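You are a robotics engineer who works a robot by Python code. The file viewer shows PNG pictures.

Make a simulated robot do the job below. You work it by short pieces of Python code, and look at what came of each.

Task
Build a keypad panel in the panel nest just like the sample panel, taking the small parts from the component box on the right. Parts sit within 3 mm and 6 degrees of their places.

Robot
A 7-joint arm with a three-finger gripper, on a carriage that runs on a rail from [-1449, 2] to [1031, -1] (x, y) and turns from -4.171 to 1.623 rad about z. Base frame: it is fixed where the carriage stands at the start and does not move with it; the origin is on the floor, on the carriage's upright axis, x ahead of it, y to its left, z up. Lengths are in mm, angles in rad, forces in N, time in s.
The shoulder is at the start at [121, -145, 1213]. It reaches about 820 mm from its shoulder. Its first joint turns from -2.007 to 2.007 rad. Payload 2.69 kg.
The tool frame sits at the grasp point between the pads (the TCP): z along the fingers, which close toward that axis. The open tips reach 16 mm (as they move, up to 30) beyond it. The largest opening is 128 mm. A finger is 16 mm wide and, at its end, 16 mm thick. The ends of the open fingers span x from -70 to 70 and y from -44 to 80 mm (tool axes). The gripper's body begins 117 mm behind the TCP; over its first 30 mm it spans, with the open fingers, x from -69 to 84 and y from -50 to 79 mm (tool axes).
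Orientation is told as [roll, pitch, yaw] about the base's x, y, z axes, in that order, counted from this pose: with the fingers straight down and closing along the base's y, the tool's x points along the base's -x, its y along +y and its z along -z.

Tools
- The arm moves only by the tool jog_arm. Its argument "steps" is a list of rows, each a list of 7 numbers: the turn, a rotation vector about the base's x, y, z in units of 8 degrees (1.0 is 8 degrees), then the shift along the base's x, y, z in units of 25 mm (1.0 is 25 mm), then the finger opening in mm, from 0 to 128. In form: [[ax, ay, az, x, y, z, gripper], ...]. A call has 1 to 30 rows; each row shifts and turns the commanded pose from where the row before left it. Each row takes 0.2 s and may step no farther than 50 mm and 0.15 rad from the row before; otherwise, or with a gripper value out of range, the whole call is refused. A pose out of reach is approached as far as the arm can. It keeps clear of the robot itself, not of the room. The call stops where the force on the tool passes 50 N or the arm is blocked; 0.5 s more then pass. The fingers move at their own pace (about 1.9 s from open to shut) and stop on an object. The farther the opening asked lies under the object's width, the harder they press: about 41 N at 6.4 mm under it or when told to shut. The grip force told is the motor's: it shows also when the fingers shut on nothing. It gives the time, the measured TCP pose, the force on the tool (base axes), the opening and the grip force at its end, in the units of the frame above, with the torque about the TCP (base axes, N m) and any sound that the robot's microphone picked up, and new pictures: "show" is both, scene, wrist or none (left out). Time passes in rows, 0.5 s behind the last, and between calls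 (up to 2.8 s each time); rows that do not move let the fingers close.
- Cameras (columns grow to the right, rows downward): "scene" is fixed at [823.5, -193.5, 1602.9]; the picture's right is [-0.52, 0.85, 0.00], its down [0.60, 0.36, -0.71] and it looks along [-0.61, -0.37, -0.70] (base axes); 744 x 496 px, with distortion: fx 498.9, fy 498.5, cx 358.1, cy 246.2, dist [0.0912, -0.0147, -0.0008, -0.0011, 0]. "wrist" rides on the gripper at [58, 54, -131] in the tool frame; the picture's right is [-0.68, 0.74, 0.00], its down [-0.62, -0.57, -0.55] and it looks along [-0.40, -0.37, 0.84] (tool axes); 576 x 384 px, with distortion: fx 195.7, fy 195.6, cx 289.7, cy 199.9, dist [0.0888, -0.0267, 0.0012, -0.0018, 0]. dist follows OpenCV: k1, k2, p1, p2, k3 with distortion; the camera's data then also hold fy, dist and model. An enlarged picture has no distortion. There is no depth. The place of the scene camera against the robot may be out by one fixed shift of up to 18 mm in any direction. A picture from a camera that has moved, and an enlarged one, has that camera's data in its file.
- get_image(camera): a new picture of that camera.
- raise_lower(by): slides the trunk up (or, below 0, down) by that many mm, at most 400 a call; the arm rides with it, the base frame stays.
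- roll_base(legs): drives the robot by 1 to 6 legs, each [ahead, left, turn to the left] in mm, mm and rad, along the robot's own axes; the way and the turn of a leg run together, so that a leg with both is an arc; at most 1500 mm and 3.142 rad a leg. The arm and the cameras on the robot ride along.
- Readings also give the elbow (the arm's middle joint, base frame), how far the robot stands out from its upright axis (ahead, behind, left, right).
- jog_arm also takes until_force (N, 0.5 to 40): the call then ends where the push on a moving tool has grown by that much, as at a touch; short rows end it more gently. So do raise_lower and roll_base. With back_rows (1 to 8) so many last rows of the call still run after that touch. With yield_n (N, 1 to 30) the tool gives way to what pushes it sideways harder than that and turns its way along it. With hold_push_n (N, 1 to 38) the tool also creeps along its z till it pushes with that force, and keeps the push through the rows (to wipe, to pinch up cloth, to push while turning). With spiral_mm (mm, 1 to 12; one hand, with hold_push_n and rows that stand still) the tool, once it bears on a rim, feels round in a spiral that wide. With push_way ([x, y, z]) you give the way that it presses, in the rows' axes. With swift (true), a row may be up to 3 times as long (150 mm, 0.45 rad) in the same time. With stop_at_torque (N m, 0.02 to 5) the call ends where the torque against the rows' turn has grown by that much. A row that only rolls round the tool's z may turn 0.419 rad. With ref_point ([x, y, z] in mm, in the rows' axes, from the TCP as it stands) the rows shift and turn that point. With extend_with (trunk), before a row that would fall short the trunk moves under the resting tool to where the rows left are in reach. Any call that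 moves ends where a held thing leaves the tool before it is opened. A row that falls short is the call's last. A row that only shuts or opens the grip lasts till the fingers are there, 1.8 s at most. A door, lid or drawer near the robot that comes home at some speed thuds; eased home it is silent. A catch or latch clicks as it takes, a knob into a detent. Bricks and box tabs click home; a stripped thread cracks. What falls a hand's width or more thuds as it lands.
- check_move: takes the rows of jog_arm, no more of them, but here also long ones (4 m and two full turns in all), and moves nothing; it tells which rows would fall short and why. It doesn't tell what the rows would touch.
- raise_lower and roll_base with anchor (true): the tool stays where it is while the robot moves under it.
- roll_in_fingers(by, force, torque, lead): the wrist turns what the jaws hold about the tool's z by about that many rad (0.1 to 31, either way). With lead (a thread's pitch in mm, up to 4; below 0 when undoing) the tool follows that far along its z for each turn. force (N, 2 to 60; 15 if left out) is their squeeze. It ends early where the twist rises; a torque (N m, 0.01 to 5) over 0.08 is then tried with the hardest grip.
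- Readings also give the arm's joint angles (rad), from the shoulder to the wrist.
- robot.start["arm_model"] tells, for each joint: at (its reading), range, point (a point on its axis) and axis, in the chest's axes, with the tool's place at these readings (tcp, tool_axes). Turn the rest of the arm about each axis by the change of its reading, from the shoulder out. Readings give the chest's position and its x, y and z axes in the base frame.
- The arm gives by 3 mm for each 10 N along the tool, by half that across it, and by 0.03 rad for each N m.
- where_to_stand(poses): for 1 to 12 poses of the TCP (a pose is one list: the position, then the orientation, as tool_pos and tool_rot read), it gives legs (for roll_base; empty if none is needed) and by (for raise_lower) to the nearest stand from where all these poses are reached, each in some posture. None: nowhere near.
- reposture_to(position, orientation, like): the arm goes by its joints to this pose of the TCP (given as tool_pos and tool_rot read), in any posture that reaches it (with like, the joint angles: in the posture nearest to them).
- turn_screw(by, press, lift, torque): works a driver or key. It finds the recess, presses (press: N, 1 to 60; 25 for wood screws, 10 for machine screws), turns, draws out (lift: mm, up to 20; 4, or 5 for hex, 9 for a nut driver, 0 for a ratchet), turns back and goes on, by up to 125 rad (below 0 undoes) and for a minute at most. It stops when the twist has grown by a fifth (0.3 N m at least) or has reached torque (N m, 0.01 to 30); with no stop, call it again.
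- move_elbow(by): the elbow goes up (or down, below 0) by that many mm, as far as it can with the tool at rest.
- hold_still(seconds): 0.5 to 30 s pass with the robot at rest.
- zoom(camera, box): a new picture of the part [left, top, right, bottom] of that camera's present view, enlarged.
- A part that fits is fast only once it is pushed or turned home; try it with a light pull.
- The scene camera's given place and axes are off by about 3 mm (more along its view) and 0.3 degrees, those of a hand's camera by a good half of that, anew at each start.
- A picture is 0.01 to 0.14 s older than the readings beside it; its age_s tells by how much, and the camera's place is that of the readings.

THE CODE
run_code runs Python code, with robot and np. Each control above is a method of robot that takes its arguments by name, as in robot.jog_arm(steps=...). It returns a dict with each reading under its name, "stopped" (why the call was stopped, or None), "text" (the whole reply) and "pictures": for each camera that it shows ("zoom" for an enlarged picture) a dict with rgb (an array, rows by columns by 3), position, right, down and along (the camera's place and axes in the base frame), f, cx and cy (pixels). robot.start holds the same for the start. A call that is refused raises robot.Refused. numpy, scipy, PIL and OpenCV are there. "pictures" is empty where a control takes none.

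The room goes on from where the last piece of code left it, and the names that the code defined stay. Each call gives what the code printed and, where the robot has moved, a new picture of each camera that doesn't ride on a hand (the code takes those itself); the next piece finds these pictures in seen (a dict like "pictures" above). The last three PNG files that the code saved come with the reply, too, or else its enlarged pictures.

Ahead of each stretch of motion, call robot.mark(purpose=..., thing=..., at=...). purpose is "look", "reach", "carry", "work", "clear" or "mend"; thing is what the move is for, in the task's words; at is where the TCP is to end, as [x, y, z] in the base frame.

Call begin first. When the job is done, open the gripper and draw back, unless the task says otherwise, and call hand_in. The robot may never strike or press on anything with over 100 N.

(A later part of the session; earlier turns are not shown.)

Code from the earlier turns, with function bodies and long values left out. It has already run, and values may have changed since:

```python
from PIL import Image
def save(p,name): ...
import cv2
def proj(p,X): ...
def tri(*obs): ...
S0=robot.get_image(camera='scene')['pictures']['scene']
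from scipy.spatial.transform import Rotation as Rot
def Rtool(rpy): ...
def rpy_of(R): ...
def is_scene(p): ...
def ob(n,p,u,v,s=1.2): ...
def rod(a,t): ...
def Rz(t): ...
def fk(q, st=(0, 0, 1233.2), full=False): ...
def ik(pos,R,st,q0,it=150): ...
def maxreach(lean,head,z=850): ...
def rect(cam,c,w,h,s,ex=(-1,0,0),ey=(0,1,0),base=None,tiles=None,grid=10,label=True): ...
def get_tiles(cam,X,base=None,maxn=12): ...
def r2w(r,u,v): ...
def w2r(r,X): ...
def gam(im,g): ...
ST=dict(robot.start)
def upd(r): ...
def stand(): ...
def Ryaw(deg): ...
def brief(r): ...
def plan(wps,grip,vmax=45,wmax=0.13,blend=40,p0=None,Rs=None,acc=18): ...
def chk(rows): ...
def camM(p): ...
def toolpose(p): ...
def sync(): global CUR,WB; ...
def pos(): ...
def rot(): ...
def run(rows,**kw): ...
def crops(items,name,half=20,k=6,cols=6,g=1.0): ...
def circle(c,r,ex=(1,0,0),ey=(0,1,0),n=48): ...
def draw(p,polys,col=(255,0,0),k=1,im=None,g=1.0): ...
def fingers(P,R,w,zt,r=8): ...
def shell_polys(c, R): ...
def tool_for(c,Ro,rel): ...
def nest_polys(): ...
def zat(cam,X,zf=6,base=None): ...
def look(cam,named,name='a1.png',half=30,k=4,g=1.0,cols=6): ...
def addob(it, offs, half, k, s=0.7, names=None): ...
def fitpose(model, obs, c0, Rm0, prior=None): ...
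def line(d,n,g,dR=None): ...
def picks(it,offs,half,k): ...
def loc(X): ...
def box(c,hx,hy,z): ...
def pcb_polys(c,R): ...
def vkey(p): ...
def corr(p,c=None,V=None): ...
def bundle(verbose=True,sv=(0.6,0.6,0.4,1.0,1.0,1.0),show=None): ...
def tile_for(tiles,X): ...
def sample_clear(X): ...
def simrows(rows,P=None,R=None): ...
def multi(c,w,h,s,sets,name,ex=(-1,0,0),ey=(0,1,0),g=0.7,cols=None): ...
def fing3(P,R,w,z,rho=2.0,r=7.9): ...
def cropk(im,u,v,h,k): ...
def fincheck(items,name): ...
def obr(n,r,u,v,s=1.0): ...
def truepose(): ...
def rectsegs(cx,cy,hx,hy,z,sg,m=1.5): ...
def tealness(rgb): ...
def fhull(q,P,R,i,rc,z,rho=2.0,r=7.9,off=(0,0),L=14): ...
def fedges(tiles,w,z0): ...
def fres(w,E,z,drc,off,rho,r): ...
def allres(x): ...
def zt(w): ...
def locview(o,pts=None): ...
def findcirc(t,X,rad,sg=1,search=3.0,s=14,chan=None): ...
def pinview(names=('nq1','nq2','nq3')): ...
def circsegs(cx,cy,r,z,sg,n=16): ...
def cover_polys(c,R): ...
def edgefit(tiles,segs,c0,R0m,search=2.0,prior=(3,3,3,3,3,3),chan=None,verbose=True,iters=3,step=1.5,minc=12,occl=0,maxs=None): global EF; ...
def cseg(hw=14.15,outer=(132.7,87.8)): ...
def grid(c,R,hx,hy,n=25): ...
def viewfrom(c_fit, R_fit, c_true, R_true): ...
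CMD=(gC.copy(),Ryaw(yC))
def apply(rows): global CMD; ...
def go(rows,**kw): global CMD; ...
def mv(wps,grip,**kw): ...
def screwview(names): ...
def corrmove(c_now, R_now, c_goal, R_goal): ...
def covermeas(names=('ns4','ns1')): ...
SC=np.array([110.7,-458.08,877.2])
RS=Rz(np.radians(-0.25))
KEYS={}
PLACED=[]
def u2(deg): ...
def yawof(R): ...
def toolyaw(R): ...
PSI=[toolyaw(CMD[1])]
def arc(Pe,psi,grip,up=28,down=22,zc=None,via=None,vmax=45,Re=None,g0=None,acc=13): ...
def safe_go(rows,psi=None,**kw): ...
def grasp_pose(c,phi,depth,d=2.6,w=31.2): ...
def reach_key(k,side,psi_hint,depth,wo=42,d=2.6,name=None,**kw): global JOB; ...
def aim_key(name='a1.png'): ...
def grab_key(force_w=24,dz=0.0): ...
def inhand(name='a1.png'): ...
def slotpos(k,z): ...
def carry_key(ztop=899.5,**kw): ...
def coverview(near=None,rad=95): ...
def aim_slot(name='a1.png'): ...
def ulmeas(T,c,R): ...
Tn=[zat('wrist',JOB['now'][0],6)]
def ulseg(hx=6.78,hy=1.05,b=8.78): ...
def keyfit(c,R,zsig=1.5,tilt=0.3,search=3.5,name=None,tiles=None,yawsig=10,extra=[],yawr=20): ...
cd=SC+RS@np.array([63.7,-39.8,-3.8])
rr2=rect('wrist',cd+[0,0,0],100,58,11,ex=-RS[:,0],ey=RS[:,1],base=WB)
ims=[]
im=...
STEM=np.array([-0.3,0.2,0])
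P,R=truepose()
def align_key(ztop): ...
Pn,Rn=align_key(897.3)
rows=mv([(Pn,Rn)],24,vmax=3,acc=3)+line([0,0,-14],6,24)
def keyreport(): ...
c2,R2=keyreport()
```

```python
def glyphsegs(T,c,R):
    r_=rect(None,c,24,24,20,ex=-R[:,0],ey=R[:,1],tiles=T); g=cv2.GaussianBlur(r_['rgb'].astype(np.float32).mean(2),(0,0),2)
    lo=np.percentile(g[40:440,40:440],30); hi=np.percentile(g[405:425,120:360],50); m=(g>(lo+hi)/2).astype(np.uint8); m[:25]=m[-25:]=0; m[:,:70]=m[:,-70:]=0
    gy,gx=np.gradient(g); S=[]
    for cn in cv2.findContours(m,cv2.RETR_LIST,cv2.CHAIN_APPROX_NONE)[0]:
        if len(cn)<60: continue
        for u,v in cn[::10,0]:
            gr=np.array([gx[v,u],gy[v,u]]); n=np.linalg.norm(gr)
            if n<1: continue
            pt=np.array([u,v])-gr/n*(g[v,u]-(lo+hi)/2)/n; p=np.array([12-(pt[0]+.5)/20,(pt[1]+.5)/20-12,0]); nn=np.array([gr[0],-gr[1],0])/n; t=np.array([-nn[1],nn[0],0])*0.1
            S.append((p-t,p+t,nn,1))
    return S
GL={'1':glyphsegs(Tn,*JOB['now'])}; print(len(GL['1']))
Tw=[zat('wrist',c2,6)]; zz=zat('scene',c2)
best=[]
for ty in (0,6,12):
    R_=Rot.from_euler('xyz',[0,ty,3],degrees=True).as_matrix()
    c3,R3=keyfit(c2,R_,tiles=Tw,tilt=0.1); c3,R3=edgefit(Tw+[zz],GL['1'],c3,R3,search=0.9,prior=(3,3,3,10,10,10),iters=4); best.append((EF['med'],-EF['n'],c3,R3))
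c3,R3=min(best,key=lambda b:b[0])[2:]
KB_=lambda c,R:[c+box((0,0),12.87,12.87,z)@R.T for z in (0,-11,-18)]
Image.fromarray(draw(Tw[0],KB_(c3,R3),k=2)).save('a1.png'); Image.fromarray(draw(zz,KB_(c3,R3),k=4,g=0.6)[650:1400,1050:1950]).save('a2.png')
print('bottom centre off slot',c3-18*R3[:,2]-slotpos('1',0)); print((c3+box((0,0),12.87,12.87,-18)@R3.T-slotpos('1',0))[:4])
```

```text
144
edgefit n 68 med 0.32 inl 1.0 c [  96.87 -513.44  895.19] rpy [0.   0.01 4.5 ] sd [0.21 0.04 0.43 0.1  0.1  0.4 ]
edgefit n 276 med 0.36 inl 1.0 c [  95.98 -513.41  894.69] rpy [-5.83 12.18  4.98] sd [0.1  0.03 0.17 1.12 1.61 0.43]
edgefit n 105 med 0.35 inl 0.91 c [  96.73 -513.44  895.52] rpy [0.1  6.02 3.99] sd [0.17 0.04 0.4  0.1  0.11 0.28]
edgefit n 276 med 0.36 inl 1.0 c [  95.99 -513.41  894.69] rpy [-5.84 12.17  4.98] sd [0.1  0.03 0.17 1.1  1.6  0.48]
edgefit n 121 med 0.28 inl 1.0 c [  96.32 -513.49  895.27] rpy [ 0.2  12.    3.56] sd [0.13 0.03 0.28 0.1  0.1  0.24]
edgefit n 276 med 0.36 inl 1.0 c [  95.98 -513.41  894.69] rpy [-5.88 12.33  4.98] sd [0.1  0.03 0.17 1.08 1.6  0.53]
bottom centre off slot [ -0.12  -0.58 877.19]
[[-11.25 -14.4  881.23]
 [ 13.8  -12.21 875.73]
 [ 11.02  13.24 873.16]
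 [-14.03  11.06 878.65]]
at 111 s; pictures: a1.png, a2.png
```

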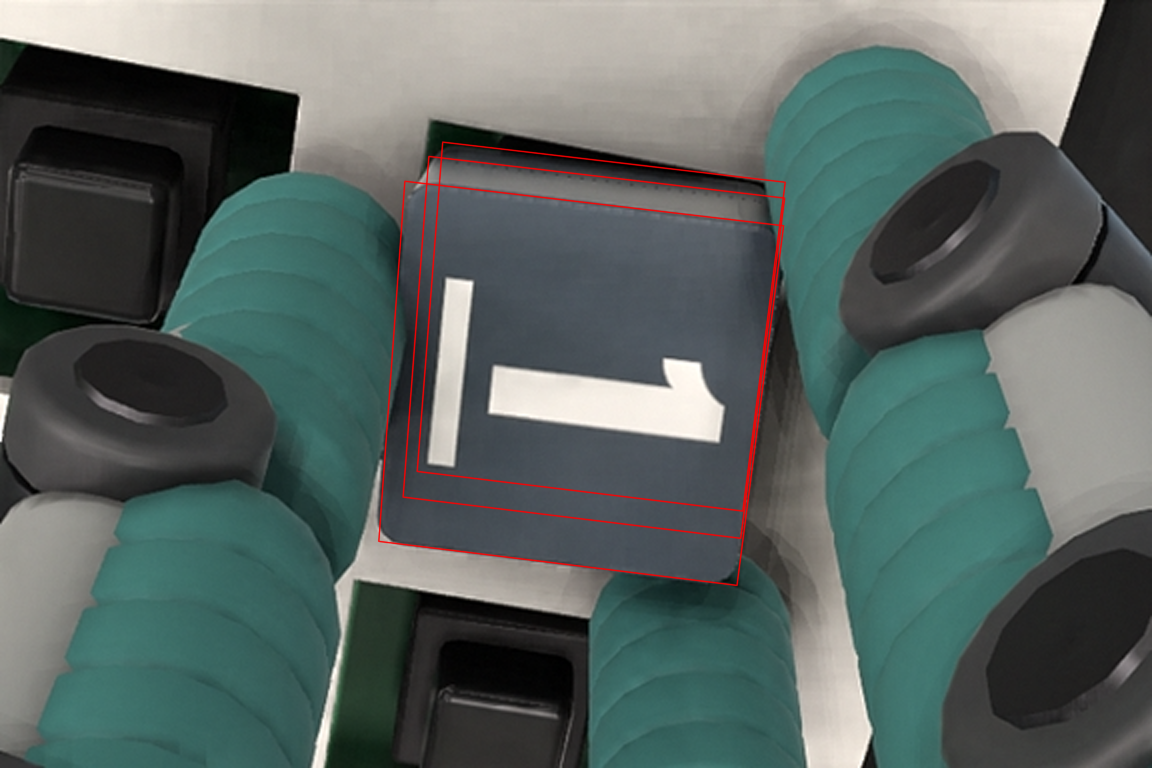

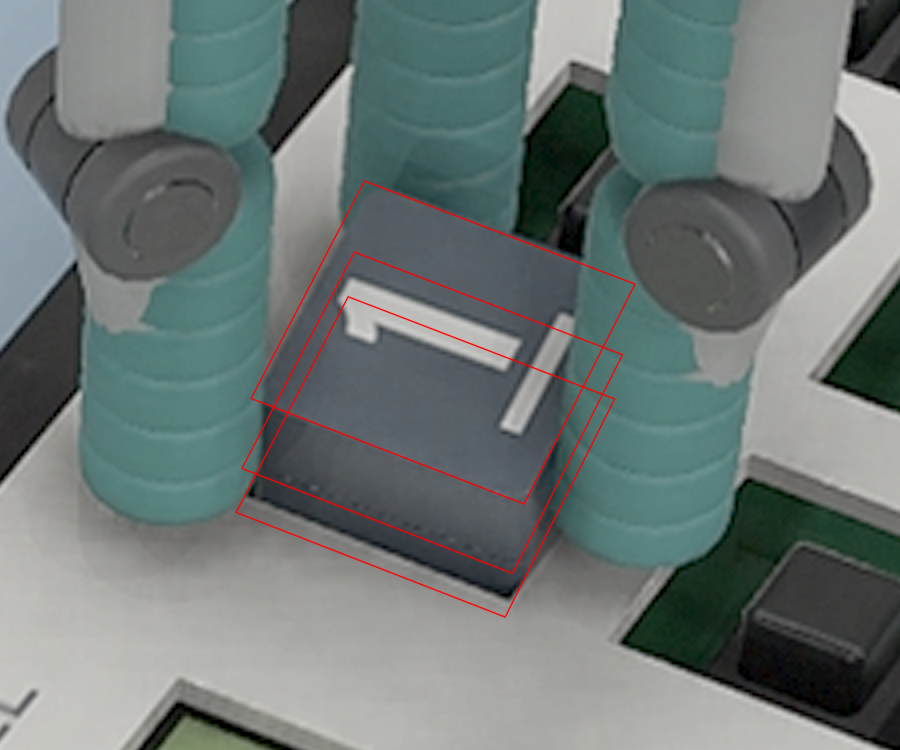

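```python
r=go(line([-2.2,-1.0,0],1,24)+[[0]*6+[38]])
def keyreport(c0=None,R0_=None,tilt=10,scene=True):
    coverview(); k=JOB['k']; c=slotpos(k,895) if c0 is None else c0; Rk=RS if R0_ is None else R0_
    Tw=[zat('wrist',c,5)]; zz=zat('scene',c)
    c2,R2=keyfit(c,Rk,zsig=2,tilt=0.5,tiles=Tw)
    if k in GL: c2,R2=edgefit(Tw+([zz] if scene else []),GL[k]+rectsegs(0,0,12.87,12.87,0,0,m=2.5),c2,R2,search=0.8,prior=(3,3,3,tilt,tilt,10),iters=4,minc=5)
    print('top off slot',c2-slotpos(k,0),'bottom',c2-18*R2[:,2]-slotpos(k,0),'tool',truepose()[0]-slotpos(k,0))
    a=draw(Tw[0],KB_(c2,R2),g=0.8); u,v=proj(corr(zz),c2-[0,0,5])[0]; b=cropk(draw(zz,KB_(c2,R2),k=3,g=0.6),u,v,64,3)[:384,:384]
    o=np.zeros((384,960,3),np.uint8); o[:,:576]=a; o[:b.shape[0],576:576+b.shape[1]]=b; Image.fromarray(o).save('a1.png'); return c2,R2
c2,R2=keyreport()
```

```text
t 111.9 stop None pos [88.9, -519.2, 913.0] rot [   0.4     0.06 -126.17] F [-0.3, -0.2, 0.0] T [0.0, 0.01, -0.01] w 38.2 g 0.1 
 q [-0.777, 0.218, 0.757, 1.639, -0.22, 0.862, 0.953] base [-235.5, -4.0, -1.579] chest 1155.8
 >> joints allow a turn about the tool's z of: [2.269, -4.189]
 true [  88.54 -519.48  913.61] [   0.31    0.02 -126.1 ]
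edgefit n 254 med 0.25 inl 1.0 c [ 110.3  -457.99  877.58] rpy [ 0.01  0.14 -0.07] sd [0.08 0.06 0.09 0.07 0.05 0.04]
view [-0.14 -0.24 -0.25 -0.12 -2.39 -3.1 ]
edgefit n 135 med 0.18 inl 1.0 c [  94.63 -514.64  895.23] rpy [-0.2  -4.03  0.33] sd [0.29 0.04 0.62 0.49 0.54 0.28]
edgefit n 187 med 0.26 inl 0.96 c [  94.99 -514.59  895.89] rpy [ 0.31 -4.59  0.44] sd [0.19 0.03 0.4  0.8  0.53 0.33]
top off slot [  2.54   0.41 895.89] bottom [  3.98   0.52 877.95] tool [ -3.78  -4.5  913.18]
at 112 s; pictures: scene, a1.png
```

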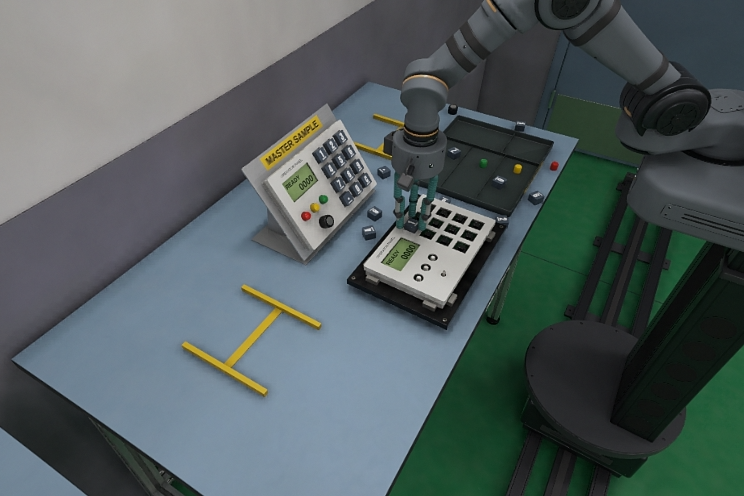

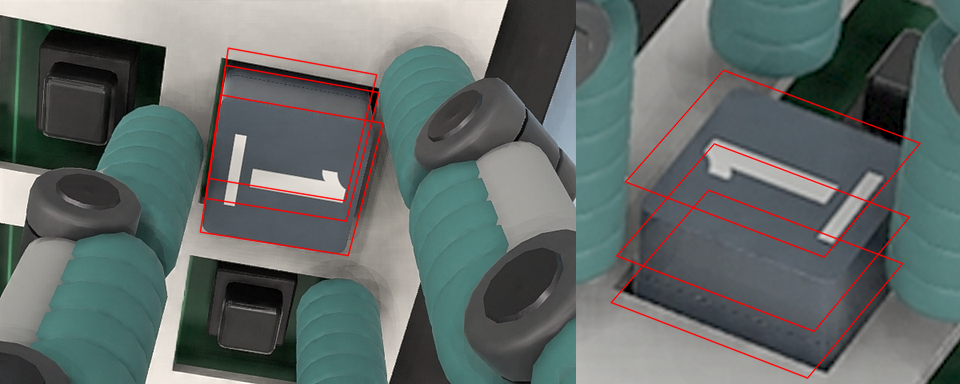

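```python
def findul(T,c,R,search=7.5,yawr=20):
    r_=rect(None,c,50,50,10,ex=-R[:,0],ey=R[:,1],tiles=T); g=r_['rgb'].astype(np.float32).min(2); best=None
    u0,v0=w2r(r_,c+R@np.array([0,8.8,0]))[0]; lo=np.percentile(g[170:330,170:330],25)
    for hi in np.percentile(g[170:380,170:330],[97,90]):
      for th in (0.5,0.35,0.65):
        n,lab,st,cen=cv2.connectedComponentsWithStats((g>lo+th*(hi-lo)).astype(np.uint8))
        for i in range(1,n):
            if not 1300<st[i,4]<3800: continue
            yy,xx=np.nonzero(lab==i); ev,evec=np.linalg.eigh(np.cov(xx,yy)); L,Wd=np.sqrt(12*ev[1])/10,np.sqrt(12*ev[0])/10
            ang=np.degrees(np.arctan(-evec[1,1]/(evec[0,1]+1e-9))); dist=np.hypot(cen[i,0]-u0,cen[i,1]-v0)/10
            if abs(ang)>yawr or dist>search or abs(L-13.3)>2.5 or Wd>3: continue
            cost=abs(L-13.3)+abs(Wd-1.9)+0.05*dist
            if best is None or cost<best[0]: best=(cost,r2w(r_,*cen[i]),R@Rz(np.radians(ang)),L)
    return best
def keyreport(c0=None,R0_=None,tilt=10,view=True):
    if view: coverview()
    k=JOB['k']; c=slotpos(k,894) if c0 is None else c0; Rk=RS if R0_ is None else R0_
    Tw=[zat('wrist',c,5)]; zz=zat('scene',c); a=findul(Tw,c,Rk); b=findul([zz],c,Rk,9)
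    if a is None: print('no underline in the wrist view'); Image.fromarray(Tw[0]['rgb']).save('a1.png'); return
    q=corr(Tw[0]); R1=a[2]; X=a[1]; T=list(Tw)
    if b is not None and abs(b[3]-a[3])<0.8:
        qs=corr(zz); X,e=tri((q,*proj(q,a[1])[0]),(qs,*proj(qs,b[1])[0])); print('tri',X,e); T.append(zz)
    else:
        X=q['position']+(a[1]-q['position'])*13.27/a[3]; print('by size',X)
    c2,R2=edgefit(T,GL.get(k,[])+ulseg(6.64,0.94)+rectsegs(0,0,12.87,12.87,0,0,m=2.5),X-R1@np.array([0,8.78,0]),R1,search=0.8,prior=(3,3,3,tilt,tilt,10),iters=4,minc=5,step=0.8)
    print('top off slot',c2-slotpos(k,0),'bottom',c2-18*R2[:,2]-slotpos(k,0),'tool',truepose()[0]-slotpos(k,0))
    a=draw(Tw[0],KB_(c2,R2),g=0.8); u,v=proj(corr(zz),c2-[0,0,5])[0]; b=cropk(draw(zz,KB_(c2,R2),k=3,g=0.6),u,v,64,3)[:384,:384]
    o=np.zeros((384,960,3),np.uint8); o[:,:576]=a; o[:b.shape[0],576:576+b.shape[1]]=b; Image.fromarray(o).save('a1.png'); return c2,R2
c2,R2=keyreport(view=False)
```

```text
tri [  92.31 -505.72  890.75] [0.26, 0.26]
edgefit n 418 med 0.19 inl 1.0 c [  92.11 -514.7   889.78] rpy [ 0.08 -0.1   0.45] sd [0.07 0.02 0.14 0.49 0.38 0.22]
top off slot [ -0.34   0.3  889.78] bottom [ -0.31   0.32 871.78] tool [ -3.78  -4.5  913.18]
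at 112 s; pictures: a1.png
```

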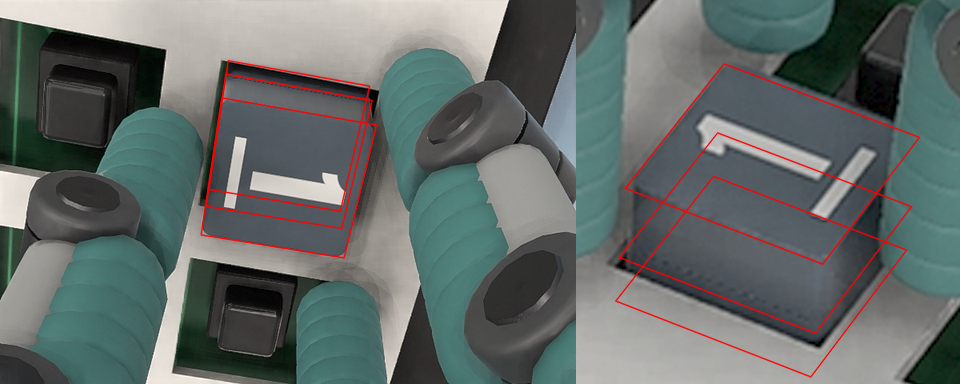

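```python
def press_key(ktop=889.8,at=None,wo=None,F=20,extra=8.0,thing=None,w=6):
    P,R=truepose(); at=slotpos(JOB['k'],0)+STEM if at is None else at; wo=wo or CMDW()
    zc=ktop+zt(w); up=max(0,ktop+1.8+29.4-P[2])
    robot.mark(purpose='work',thing='press '+(thing or 'key '+JOB['k'])+' home',at=[float(at[0]),float(at[1]),float(zc-1.4)])
    d=np.r_[(at-P)[:2],0]
    rows=line([0,0,up],2 if up>5 else 1,wo)+line(d,3,w)
    dn=P[2]+up-zc+1.4+extra
    r=go(rows+line([0,0,-dn],int(np.ceil(dn/4)),w),until_force=F+8); return r
def CMDW(): return LASTW[0]
LASTW=[38]
r=press_key()
coverview(); P,R=truepose(); print('tips z',P[2]-zt(6),'tool',P-slotpos('1',0),'cmd-true',CMD[0]-P)
zz=zat('scene',slotpos('1',888)); Image.fromarray(draw(zz,KB_(slotpos('1',888.4)+STEM,RS)[:2],k=4,g=0.6)[650:1400,1050:1950]).save('a2.png')
```

```text
t 114.1 stop None pos [91.0, -514.2, 915.5] rot [   0.46   -0.06 -126.22] F [-3.0, 1.1, 21.9] T [0.01, 0.1, 0.04] w 5.9 g 0.0 
 q [-0.787, 0.215, 0.754, 1.642, -0.225, 0.86, 0.972] base [-235.5, -4.0, -1.579] chest 1155.6
 >> joints allow a turn about the tool's z of: [2.269, -4.189] | heard: snap
 true [  91.47 -514.92  914.83] [   0.43   -0.11 -126.16]
edgefit n 258 med 0.24 inl 1.0 c [ 109.93 -458.24  876.95] rpy [ 0.23  0.16 -0.14] sd [0.08 0.06 0.1  0.09 0.06 0.04]
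view [ 0.25  0.71  0.56 -3.95 -2.7  -1.83]
tips z 888.4756475008079 tool [ -0.41   0.42 915.25] cmd-true [-0.46  2.04 -8.06]
at 114 s; pictures: scene, a2.png
```

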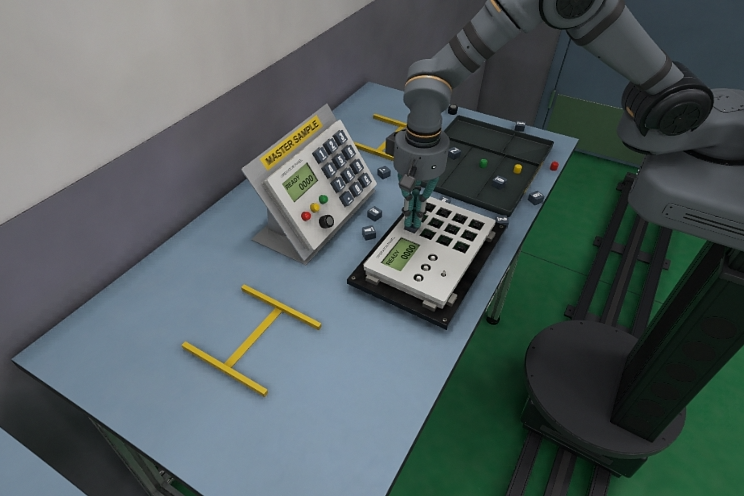

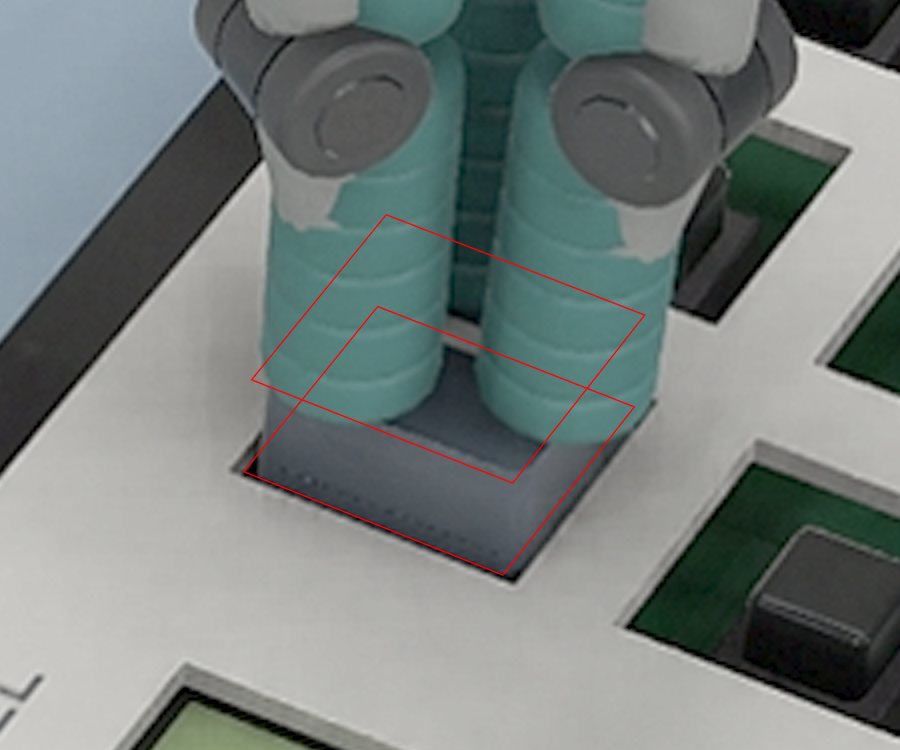

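```python
PLACED.append('1'); CMD=(CMD[0]-[-0.3,2.2,0.5],CMD[1]); PSI[0]=toolyaw(CMD[1])
def aim_key(name='a1.png'):
    k=JOB['k']; c,yaw=KEYS[k]; T=[zat('wrist',c,6)]
    c2,R2=keyfit(c,Rz(np.radians(yaw)),name=name,tiles=T,zsig=1.0); y2=yaw+((yawof(R2)-yaw+180)%360-180); phi=y2+JOB['side']
    GL[k]=glyphsegs(T,c2,R2)
    G=grasp_pose(c2,phi,JOB['depth'],JOB['d']); P,R=truepose()
    JOB.update(c=c2,yaw=y2,delta=G-P,psi2=JOB['psi']+y2-yaw); print('key',c2-c,'yaw',round(y2-yaw,1),'delta',JOB['delta'],'glyph pts',len(GL[k]))
reach_key('4',90,-80,7.5,up=30)
```

```text
t 116.8 stop None pos [111.4, -610.6, 878.6] rot [ -0.06   0.06 -69.79] F [0.7, 0.0, 0.7] T [0.02, 0.0, -0.04] w 42.1 g 0.0 
 q [-0.555, -0.019, 1.138, 0.955, -0.342, 1.236, -0.124] base [-235.5, -4.0, -1.579] chest 1156.1
 >> joints allow a turn about the tool's z of: [3.316, -2.793]
 true [ 110.46 -609.51  877.97] [ -0.1    0.13 -69.89]
edgefit n 131 med 0.27 inl 0.98 c [ 109.  -608.7  838.3] rpy [ 0.1  -0.03 50.43] sd [0.09 0.17 0.38 0.31 0.29 0.26]
key [-0.04  1.23 -0.4 ] yaw 0.1 delta [  0.55  -0.84 -18.01] glyph pts 186
at 117 s; pictures: scene, a1.png
```

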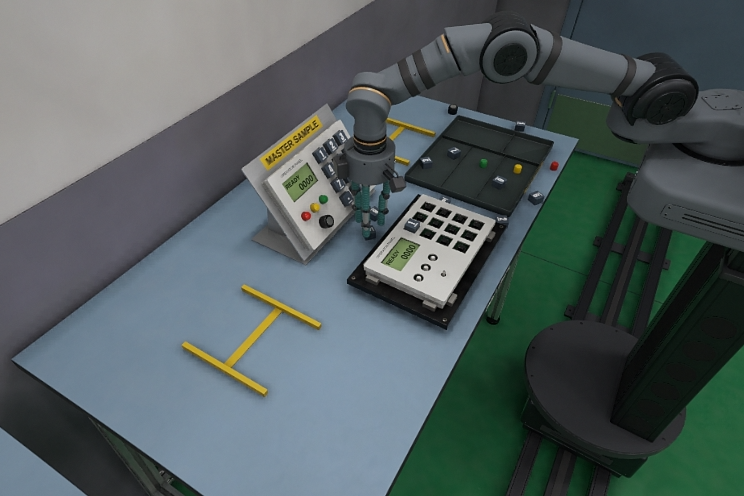

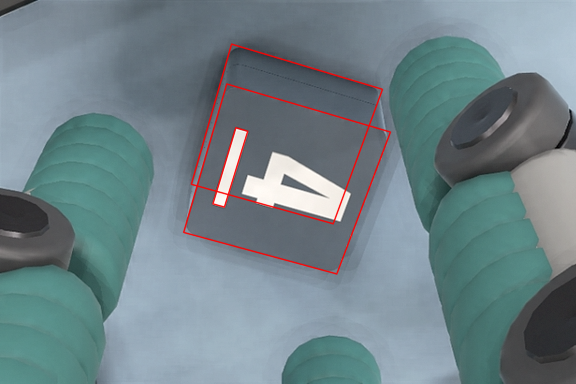

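```python
TWL=[zat('wrist',[20,-665,845],4),zat('wrist',[200,-665,845],4),zat('wrist',KEYS['8'][0],6)]
def inhand(name='a1.png'):
    P,R=truepose(); phi=JOB['yaw']+JOB['side']
    c=P+JOB['d']*u2(phi)+[0,0,JOB['depth']-zt(31.2)]; T=[zat('wrist',c,5)]
    c2,R2=keyfit(c,Rz(np.radians(JOB['yaw'])),zsig=1.5,tilt=0.3,tiles=T)
    c2,R2=edgefit(T,GL[JOB['k']]+rectsegs(0,0,12.87,12.87,0,0,m=2.5),c2,R2,search=0.6,prior=(3,3,2,1,1,10),iters=2,minc=5,step=0.8)
    Image.fromarray(draw(T[0],KB_(c2,R2),g=0.8)).save(name)
    JOB['rel']=(R.T@(c2-P),R.T@R2)
    print('in hand: offset',Rz(np.radians(phi)).T@(c2-P),'depth',round(zt(ST['width'])-JOB['rel'][0][2],1),'turn',round((yawof(R2)-JOB['yaw']+180)%360-180,1),'w',ST['width'],'F',ST['grasp_force'])
    return True
def aim_slot(name='a2.png',view=True):
    ok=coverview() if view else 1; P,R=truepose(); c=P+R@JOB['rel'][0]; Rk=R@JOB['rel'][1]; k=JOB['k']
    Tw=[zat('wrist',c,5)]; zz=zat('scene',c)
    c2,R2=keyfit(c,Rk,zsig=0.3,tilt=0.3,tiles=Tw)
    S=GL[k]+rectsegs(0,0,12.87,12.87,0,0,m=2.5)
    c2,R2=edgefit(Tw,S,c2,R2,search=0.6,prior=(3,3,1,3,3,10),iters=2,minc=5,step=0.8,verbose=False)
    b=findul([zz],c2,R2,3)
    if b is not None and abs(b[3]-13.27)<0.6: c2,R2=edgefit(Tw+[zz],S,c2,R2,search=0.9,prior=(3,3,2,4,4,10),iters=3,minc=5,step=0.8)
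    else: print('wrist only',EF)
    print('slip in hand',c2-c,round(yawof(R2)-yawof(Rk),1))
    JOB['rel']=(R.T@(c2-P),R.T@R2); JOB['now']=(c2,R2); JOB['off']=(c2-18*R2[:,2]-slotpos(k,0)-STEM)
    a=draw(Tw[0],KB_(c2,R2),g=0.8); u,v=proj(corr(zz),c2-[0,0,5])[0]; b=cropk(draw(zz,KB_(c2,R2),k=3,g=0.6),u,v,64,3)[:384,:384]
    o=np.zeros((384,960,3),np.uint8); o[:,:576]=a; o[:b.shape[0],576:576+b.shape[1]]=b; Image.fromarray(o).save(name)
    print('KEY base off stem',JOB['off'],'rpy',np.degrees(Rot.from_matrix(R2).as_euler('xyz')),'cmd-true',CMD[0]-P); return ok>0.7
JOB['gw']=28
if grab_key(28): carry_key(ztop=900.5)
```

```text
t 118.1 stop None pos [110.7, -611.2, 861.0] rot [ -0.06  -0.06 -69.79] F [0.6, 1.0, -0.7] T [0.01, 0.0, 0.0] w 42.1 g 0.1 
 q [-0.555, -0.017, 1.176, 0.949, -0.328, 1.192, -0.112] base [-235.5, -4.0, -1.579] chest 1156.0
 >> joints allow a turn about the tool's z of: [3.316, -2.967]
 true [ 109.97 -611.76  859.79] [ -0.21   0.02 -69.85]
t 119.2 stop None pos [110.8, -611.3, 861.2] rot [  0.    -0.06 -69.79] F [0.3, -0.2, -0.3] T [0.01, 0.04, -0.04] w 29.7 g 11.2 
 q [-0.555, -0.017, 1.176, 0.951, -0.328, 1.19, -0.112] base [-235.5, -4.0, -1.579] chest 1156.0
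 >> mean force: [0.0, 0.12, 0.18] | joints allow a turn about the tool's z of: [3.316, -2.967]
 true [ 110.13 -611.82  859.9 ] [ -0.19  -0.01 -69.84]
edgefit n 110 med 0.22 inl 0.99 c [ 108.04 -609.78  838.06] rpy [ 0.05  0.09 49.82] sd [0.11 0.21 0.45 0.29 0.3  0.35]
edgefit n 240 med 0.03 inl 1.0 c [ 108.01 -609.8   838.02] rpy [-0.17  0.28 49.79] sd [0.12 0.24 0.54 0.71 0.49 0.32]
in hand: offset [  2.92  -0.21 -21.88] depth 7.2 turn -0.6 w 29.7 F 11.2
t 120.7 stop stopped in row 6: the held thing left the tool; the commanded pose is now the measured one pos [105.9, -587.7, 924.3] rot [  0.23   0.17 -82.74] F [-0.6, -0.5, -1.2] T [0.1, -0.01, 0.0] w 31.7 g 15.5 
 q [-0.581, -0.003, 0.941, 1.175, -0.328, 1.203, 0.119] base [-235.4, -4.0, -1.581] chest 1155.0
 >> joints allow a turn about the tool's z of: [3.142, -3.142] | stopped in row 6: the held thing left the tool; the commanded pose is now the measured one
 true [ 105.43 -587.05  923.61] [  0.16   0.05 -82.67]
at 121 s; pictures: scene, a1.png
```

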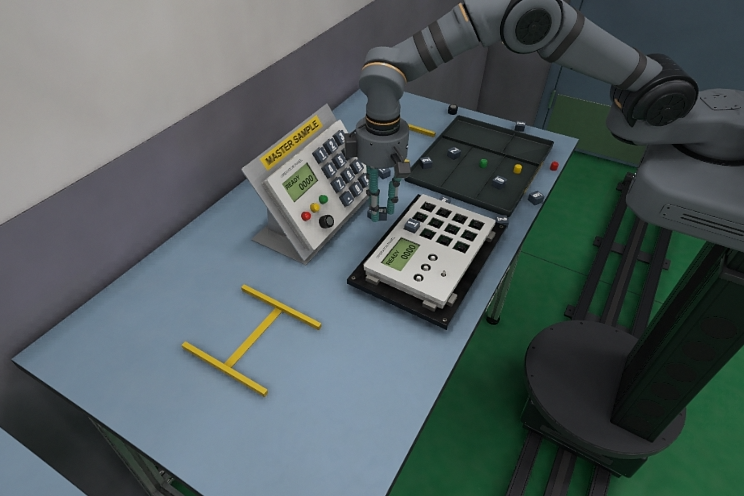

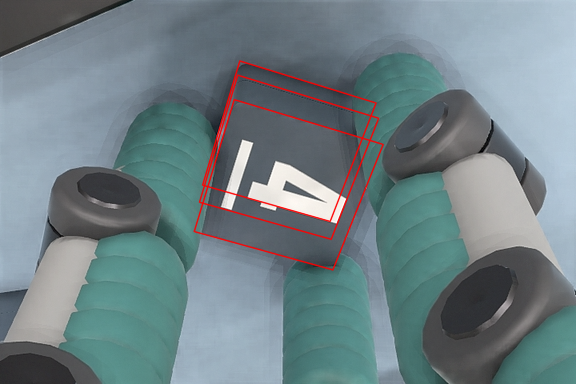

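```python
P,R=truepose(); c=P+R@JOB['rel'][0]; Rk=R@JOB['rel'][1]
Tw=[zat('wrist',c,4)]; zz=zat('scene',c)
Image.fromarray(draw(Tw[0],KB_(c,Rk),k=2,g=0.8)).save('a1.png'); save(zz,'a2.png')
```

```text
at 121 s; pictures: a1.png, a2.png
```

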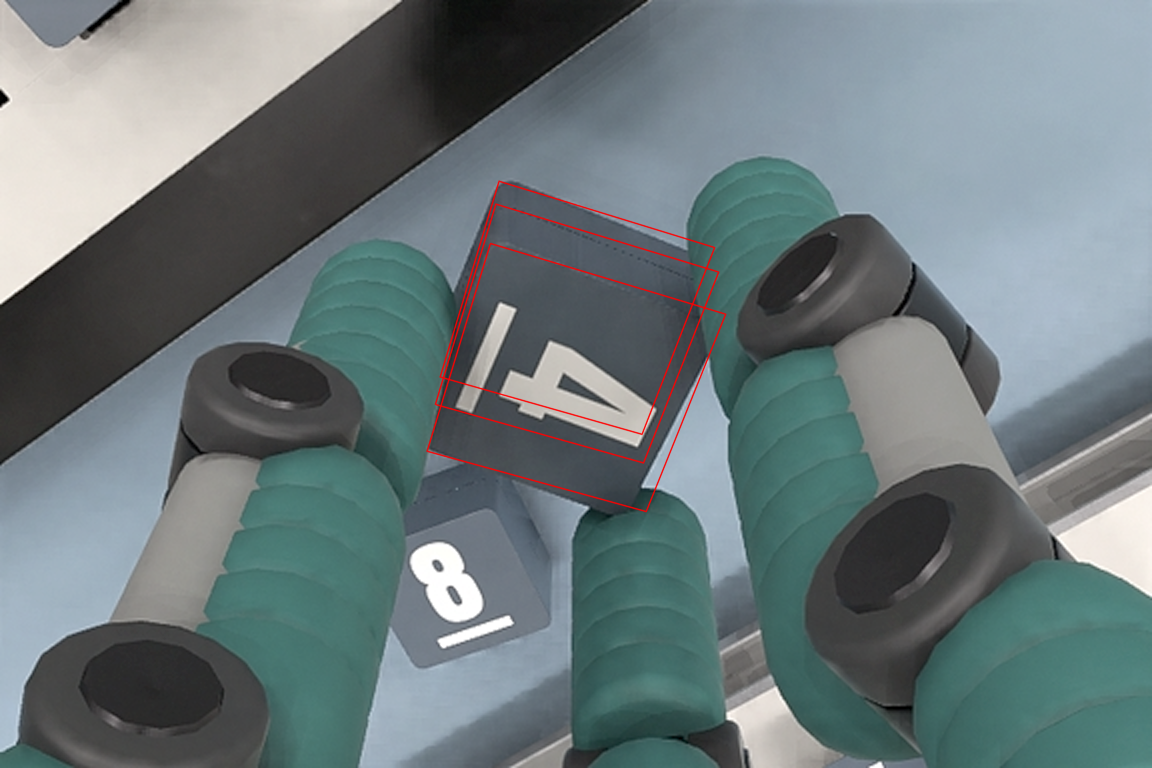

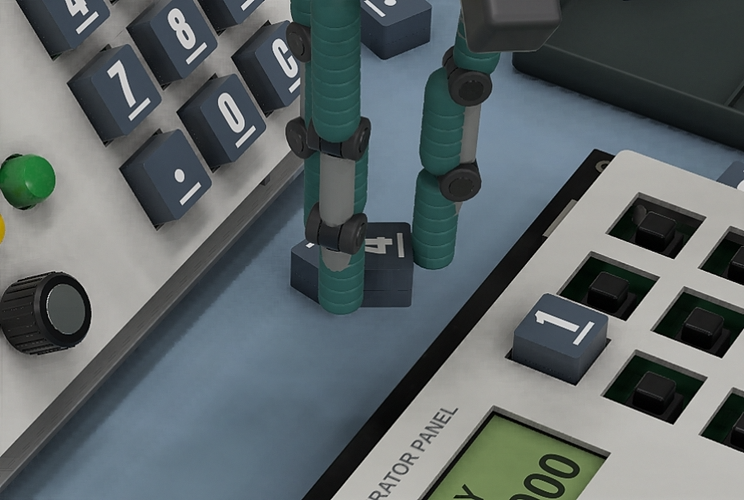

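```python
PSI[0]=toolyaw(CMD[1])
c2,R2=keyfit(c,Rk,zsig=1,tilt=0.3,tiles=Tw); c2,R2=edgefit(Tw,GL['4']+rectsegs(0,0,12.87,12.87,0,0,m=2.5),c2,R2,search=0.6,prior=(3,3,2,3,3,10),iters=2,minc=5,step=0.8)
print(c2-c,yawof(R2)-yawof(Rk)); JOB['rel']=(R.T@(c2-P),R.T@R2); JOB['gw']=24.5
k='4'; Pt,Rt=tool_for(slotpos(k,900.5),RS,JOB['rel']); psi=toolyaw(Rt); print(Pt,psi)
rows=mv([([101,-560,948],Ryaw(-95)),(Pt+[0,0,24],Ryaw(psi)),(Pt,None)],24.5,vmax=35,wmax=0.14,blend=[25,18],acc=10)
r=safe_go(rows,psi)
if not r['stopped']: aim_slot()
```

```text
edgefit n 107 med 0.16 inl 1.0 c [ 103.22 -583.7   902.89] rpy [-0.3  -0.1  32.24] sd [0.18 0.21 0.5  0.29 0.28 0.39]
edgefit n 243 med 0.17 inl 1.0 c [ 103.4  -583.47  903.36] rpy [-0.15 -0.21 32.21] sd [0.21 0.27 0.66 1.   0.64 0.38]
[-0.55  1.1   1.63] -4.760401057121442
[  92.49 -481.17  920.74] -115.12456681647144
t 123.0 stop None pos [93.2, -479.1, 922.3] rot [   0.     -0.4  -114.99] F [-0.3, 0.0, -0.4] T [0.01, 0.01, -0.02] w 31.1 g 28.8 
 q [-0.747, 0.101, 0.658, 1.808, -0.215, 0.782, 0.881] base [-235.5, -4.0, -1.579] chest 1156.2
 >> joints allow a turn about the tool's z of: [2.269, -4.014]
 true [  92.38 -478.72  921.11] [  -0.02   -0.47 -114.98]
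edgefit n 415 med 0.33 inl 0.98 c [ 109.19 -456.39  876.69] rpy [-0.31  0.04 -0.09] sd [0.07 0.04 0.07 0.07 0.05 0.03]
view [ 1.41 -2.77  0.6   5.36 -0.74 -2.83]
edgefit n 115 med 0.12 inl 0.99 c [  91.18 -475.11  899.52] rpy [-0.2   0.1   0.34] sd [0.21 0.08 0.44 0.29 0.28 0.3 ]
edgefit n 360 med 0.19 inl 1.0 c [  91.33 -475.05  899.77] rpy [-0.08  0.06  0.12] sd [0.08 0.04 0.15 0.55 0.36 0.28]
slip in hand [-2.55  1.45 -1.47] 0.4
KEY base off stem [ -1.01   1.73 881.77] rpy [-0.08  0.06  0.12] cmd-true [-1.31 -0.58 -0.75]
at 125 s; pictures: scene, a2.png
```

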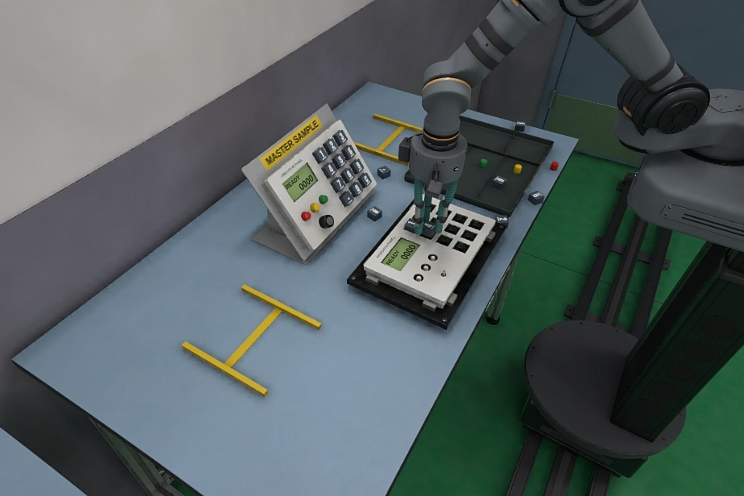

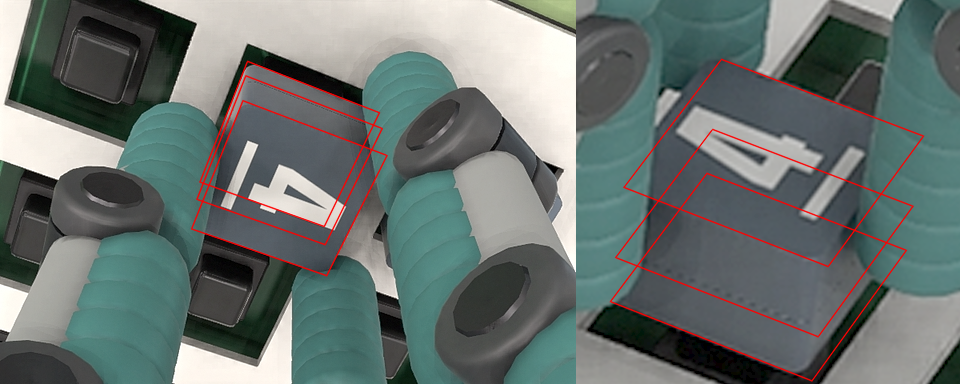

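```python
k0=vkey(WB); old=JOB['now']; sync(); print(k0,vkey(WB))
aim_slot(); print(JOB['now'][0]-old[0])
```

```text
(np.float64(166.0), np.float64(-447.7), np.float64(1051.6), np.float64(-0.509), np.float64(-0.216), np.float64(-0.833)) (np.float64(165.8), np.float64(-447.5), np.float64(1052.1), np.float64(-0.509), np.float64(-0.216), np.float64(-0.833))
edgefit n 267 med 0.22 inl 0.97 c [ 109.26 -456.66  876.49] rpy [-0.13 -0.02 -0.11] sd [0.09 0.06 0.08 0.09 0.05 0.03]
view [ 1.53 -1.94  0.71  2.24  0.33 -2.44]
edgefit n 112 med 0.18 inl 1.0 c [  92.68 -476.51  900.36] rpy [-0.23 -0.08  0.02] sd [0.16 0.06 0.32 0.3  0.34 0.31]
edgefit n 337 med 0.15 inl 1.0 c [  92.25 -476.63  899.41] rpy [-1.01  0.64  0.3 ] sd [0.12 0.06 0.25 0.54 0.46 0.27]
slip in hand [ 1.04 -1.95 -1.1 ] 0.1
KEY base off stem [ -0.27  -0.15 881.41] rpy [-1.01  0.64  0.3 ] cmd-true [-1.21 -1.03 -1.51]
[ 0.92 -1.59 -0.36]
at 129 s; pictures: a2.png
```

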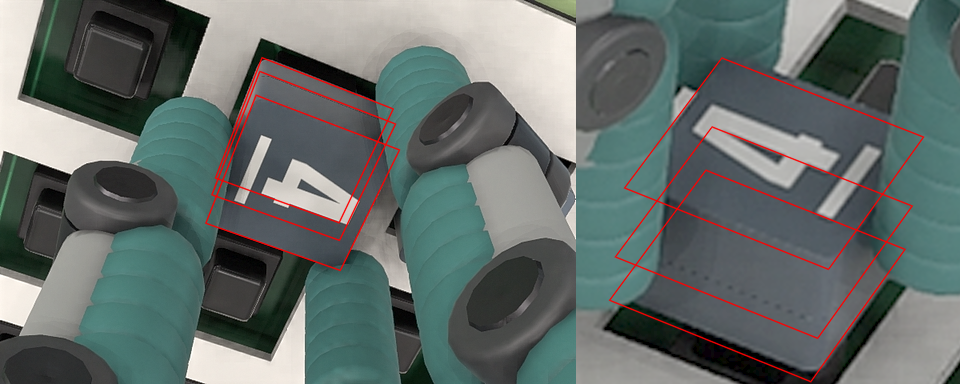

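```python
def Z(cam,box,name=None):
    r=robot.zoom(camera=cam,box=[float(b) for b in box]); p=dict(r['pictures']['zoom'])
    if cam=='wrist':
        for k in ('position','right','down','along'): p[k]=WB[k]
    if name: save(p,name)
    return p
sync(); aim_slot(); a=JOB['now']; aim_slot(view=False); print(JOB['now'][0]-a[0])
```

```text
edgefit n 265 med 0.23 inl 0.97 c [ 110.7  -458.07  877.21] rpy [-0.01 -0.   -0.24] sd [0.09 0.06 0.08 0.08 0.05 0.03]
view [ 1.55 -2.    0.7   2.49  0.41 -2.58]
edgefit n 112 med 0.22 inl 0.99 c [  92.19 -476.64  899.42] rpy [-0.94  0.59  0.09] sd [0.13 0.05 0.25 0.29 0.26 0.31]
edgefit n 334 med 0.19 inl 0.99 c [  92.13 -476.65  899.23] rpy [-0.99  0.77  0.1 ] sd [0.13 0.06 0.25 0.55 0.46 0.27]
slip in hand [-0.12 -0.   -0.16] -0.2
KEY base off stem [ -0.43  -0.16 881.23] rpy [-0.99  0.77  0.1 ] cmd-true [-1.21 -1.01 -1.49]
edgefit n 116 med 0.23 inl 0.99 c [  92.12 -476.66  899.26] rpy [-0.96  0.7   0.1 ] sd [0.13 0.05 0.25 0.28 0.26 0.29]
edgefit n 337 med 0.12 inl 0.99 c [  92.2  -476.62  899.4 ] rpy [-0.99  0.57  0.05] sd [0.12 0.05 0.25 0.54 0.45 0.27]
slip in hand [0.07 0.03 0.17] -0.0
KEY base off stem [ -0.29  -0.13 881.4 ] rpy [-0.99  0.57  0.05] cmd-true [-1.21 -1.01 -1.49]
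[0.07 0.03 0.17]
at 135 s; pictures: a2.png
```

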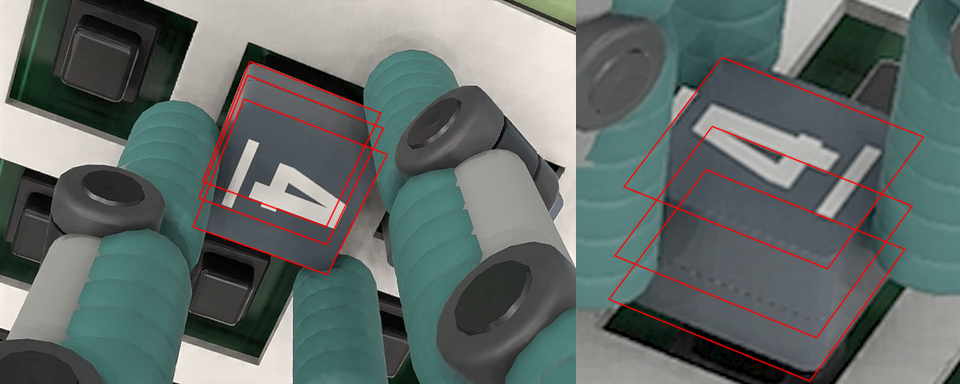

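```python
def lower_key(ztop=890.3):
    c,R=JOB['now']; off=JOB['off']; dz=ztop-c[2]; g=JOB['gw']
    dy=-0.25-yawof(R); P,_=truepose(); b=c-18*R[:,2]; dR=Rz(np.radians(dy)); d=(b-np.r_[off[:2],0]+dR@(P-b))-P; d[2]=0
    n=int(np.ceil(abs(dz+1)/2.5)); PSI[0]+=dy
    r=go(line(d+[0,0,-1],1,g,dR)+line([0,0,dz+1],n,g),until_force=4)
    if r['stopped']: PSI[0]+=(toolyaw(CMD[1])-PSI[0]+180)%360-180
    return r
r=lower_key()
aim_slot()
```

```text
t 138.6 stop stopped in row 5: the force on the tool changed by as much as was asked; the commanded pose now lies on the row's line, as far along as the tool got pos [94.2, -479.5, 917.5] rot [   0.     -0.4  -115.62] F [-0.5, 0.5, 0.2] T [0.01, 0.01, -0.02] w 31.1 g 29.0 
 q [-0.749, 0.101, 0.67, 1.806, -0.211, 0.77, 0.894] base [-235.4, -4.0, -1.579] chest 1156.1
 >> joints allow a turn about the tool's z of: [2.269, -4.014] | stopped in row 5: the force on the tool changed by as much as was asked; the commanded pose now lies on the row's line, as far along as the tool got
 true [  93.32 -479.94  918.88] [  -0.08   -0.48 -115.41]
edgefit n 266 med 0.24 inl 0.99 c [ 108.62 -457.5   878.29] rpy [-0.09  0.08 -0.06] sd [0.09 0.06 0.08 0.08 0.05 0.03]
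view [ 1.88 -1.04 -1.    1.59 -1.35 -3.29]
edgefit n 125 med 0.22 inl 0.98 c [  93.84 -477.04  894.97] rpy [-1.02  0.41 -0.61] sd [0.13 0.05 0.26 0.28 0.3  0.29]
edgefit n 346 med 0.04 inl 1.0 c [  93.99 -476.97  895.25] rpy [-1.06  0.1  -0.59] sd [0.12 0.05 0.23 0.52 0.42 0.26]
slip in hand [0.17 0.01 0.36] -0.1
KEY base off stem [  1.63  -0.5  877.25] rpy [-1.06  0.1  -0.59] cmd-true [-1.82  0.76  0.61]
at 140 s; pictures: scene, a2.png
```

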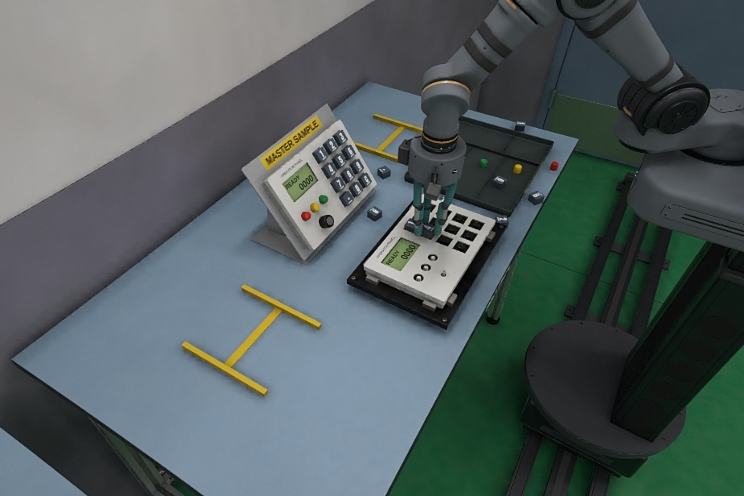

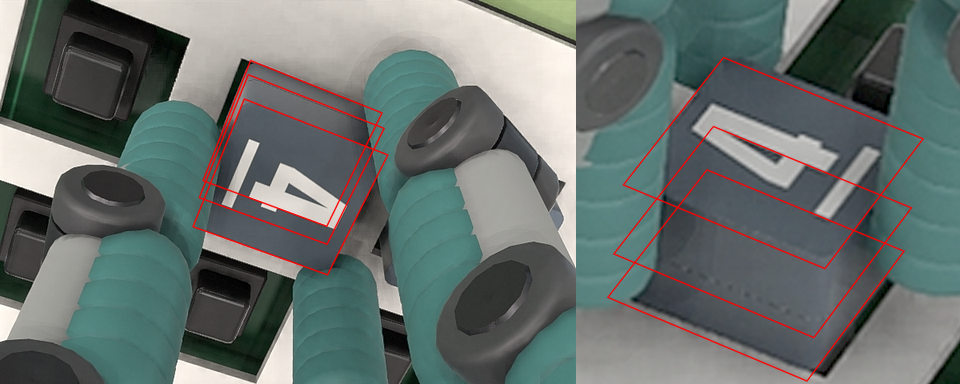

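```python
def lower_key(ztop=890.3):
    c,R=JOB['now']; off=JOB['off']; dz=ztop-c[2]; g=JOB['gw']
    dy=-0.25-yawof(R); dy=dy if abs(dy)>0.8 else 0
    P,_=truepose(); b=c-18*R[:,2]; dR=Rz(np.radians(dy)); d=(b-np.r_[off[:2],0]+dR@(P-b))-P; d[2]=0
    z1=float(np.clip(877.8-off[2],-1.5,0.4)); n=int(np.ceil(abs(dz-z1)/2.5)); PSI[0]+=dy
    r=go(line(d+[0,0,z1],1,g,dR)+line([0,0,0],1,g)+line([0,0,dz-z1],n,g),until_force=4)
    if r['stopped']: PSI[0]+=(toolyaw(CMD[1])-PSI[0]+180)%360-180
    return r
r=lower_key()
aim_slot()
```

```text
t 143.8 stop None pos [92.9, -480.0, 912.7] rot [   0.     -0.4  -115.62] F [-0.5, -0.2, -0.6] T [0.0, 0.0, -0.01] w 31.1 g 28.6 
 q [-0.749, 0.105, 0.679, 1.817, -0.204, 0.745, 0.897] base [-235.5, -4.0, -1.579] chest 1156.1
 >> joints allow a turn about the tool's z of: [2.269, -4.014]
 true [  92.16 -478.94  912.52] [  -0.01   -0.49 -115.4 ]
edgefit n 269 med 0.23 inl 1.0 c [ 109.44 -456.93  877.41] rpy [-0.12  0.05 -0.08] sd [0.08 0.06 0.07 0.08 0.05 0.03]
view [ 1.14 -1.66 -0.14  2.13 -0.88 -2.98]
edgefit n 123 med 0.2 inl 1.0 c [  92.05 -476.59  889.79] rpy [-1.01  0.03 -0.7 ] sd [0.12 0.05 0.24 0.29 0.25 0.29]
edgefit n 342 med 0.13 inl 1.0 c [  92.07 -476.57  889.78] rpy [-0.97  0.16 -0.69] sd [0.12 0.05 0.24 0.52 0.43 0.26]
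slip in hand [ 0.02 -0.03  0.02] -0.1
KEY base off stem [ -0.3   -0.07 871.78] rpy [-0.97  0.16 -0.69] cmd-true [-1.5   0.82  1.14]
at 146 s; pictures: scene, a2.png
```

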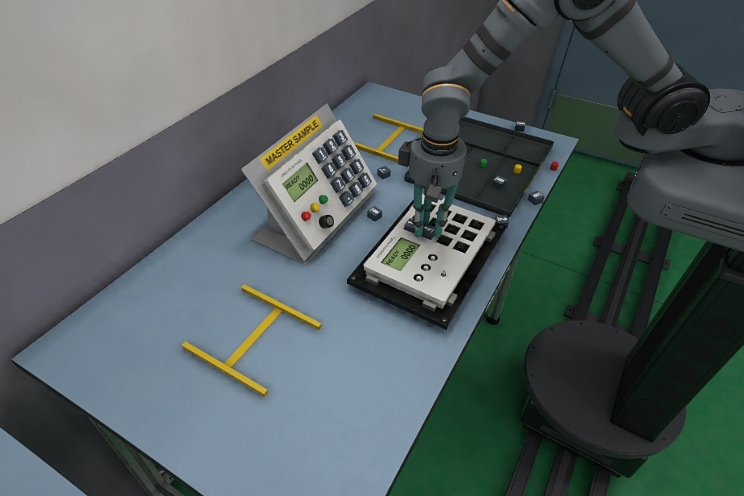

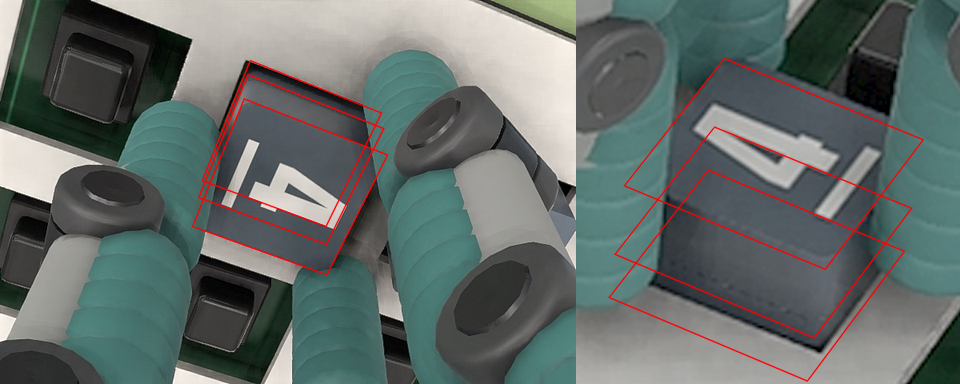

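```python
robot.mark(purpose='work',thing='press key 4 home',at=[float(v) for v in truepose()[0]-[0,0,1.4]])
r=go(line([0,0,-7],3,JOB['gw']),until_force=24)
aim_slot()
```

```text
t 146.5 stop None pos [92.6, -479.4, 910.6] rot [   0.     -0.23 -115.45] F [1.7, 0.9, 12.2] T [0.26, 0.0, 0.0] w 31.1 g 28.1 
 q [-0.745, 0.103, 0.688, 1.81, -0.197, 0.745, 0.89] base [-235.5, -4.0, -1.579] chest 1156.3
 >> joints allow a turn about the tool's z of: [2.269, -4.014] | heard: snap
 true [  91.76 -478.13  910.38] [   0.05   -0.21 -115.4 ]
edgefit n 265 med 0.2 inl 0.99 c [ 109.23 -456.16  876.96] rpy [-0.07 -0.03 -0.13] sd [0.08 0.06 0.07 0.08 0.05 0.03]
view [ 1.58 -2.23  0.22  1.24  0.57 -2.13]
edgefit n 119 med 0.2 inl 1.0 c [  91.95 -476.32  888.18] rpy [-0.73  0.08 -0.97] sd [0.13 0.05 0.24 0.3  0.25 0.29]
edgefit n 365 med 0.21 inl 1.0 c [  92.15 -476.22  888.56] rpy [-0.82  0.03 -0.99] sd [0.11 0.05 0.22 0.53 0.41 0.27]
slip in hand [0.17 0.22 0.42] -0.4
KEY base off stem [ -0.18   0.32 870.57] rpy [-0.82  0.03 -0.99] cmd-true [-1.38  0.77 -4.21]
at 148 s; pictures: scene, a2.png
```

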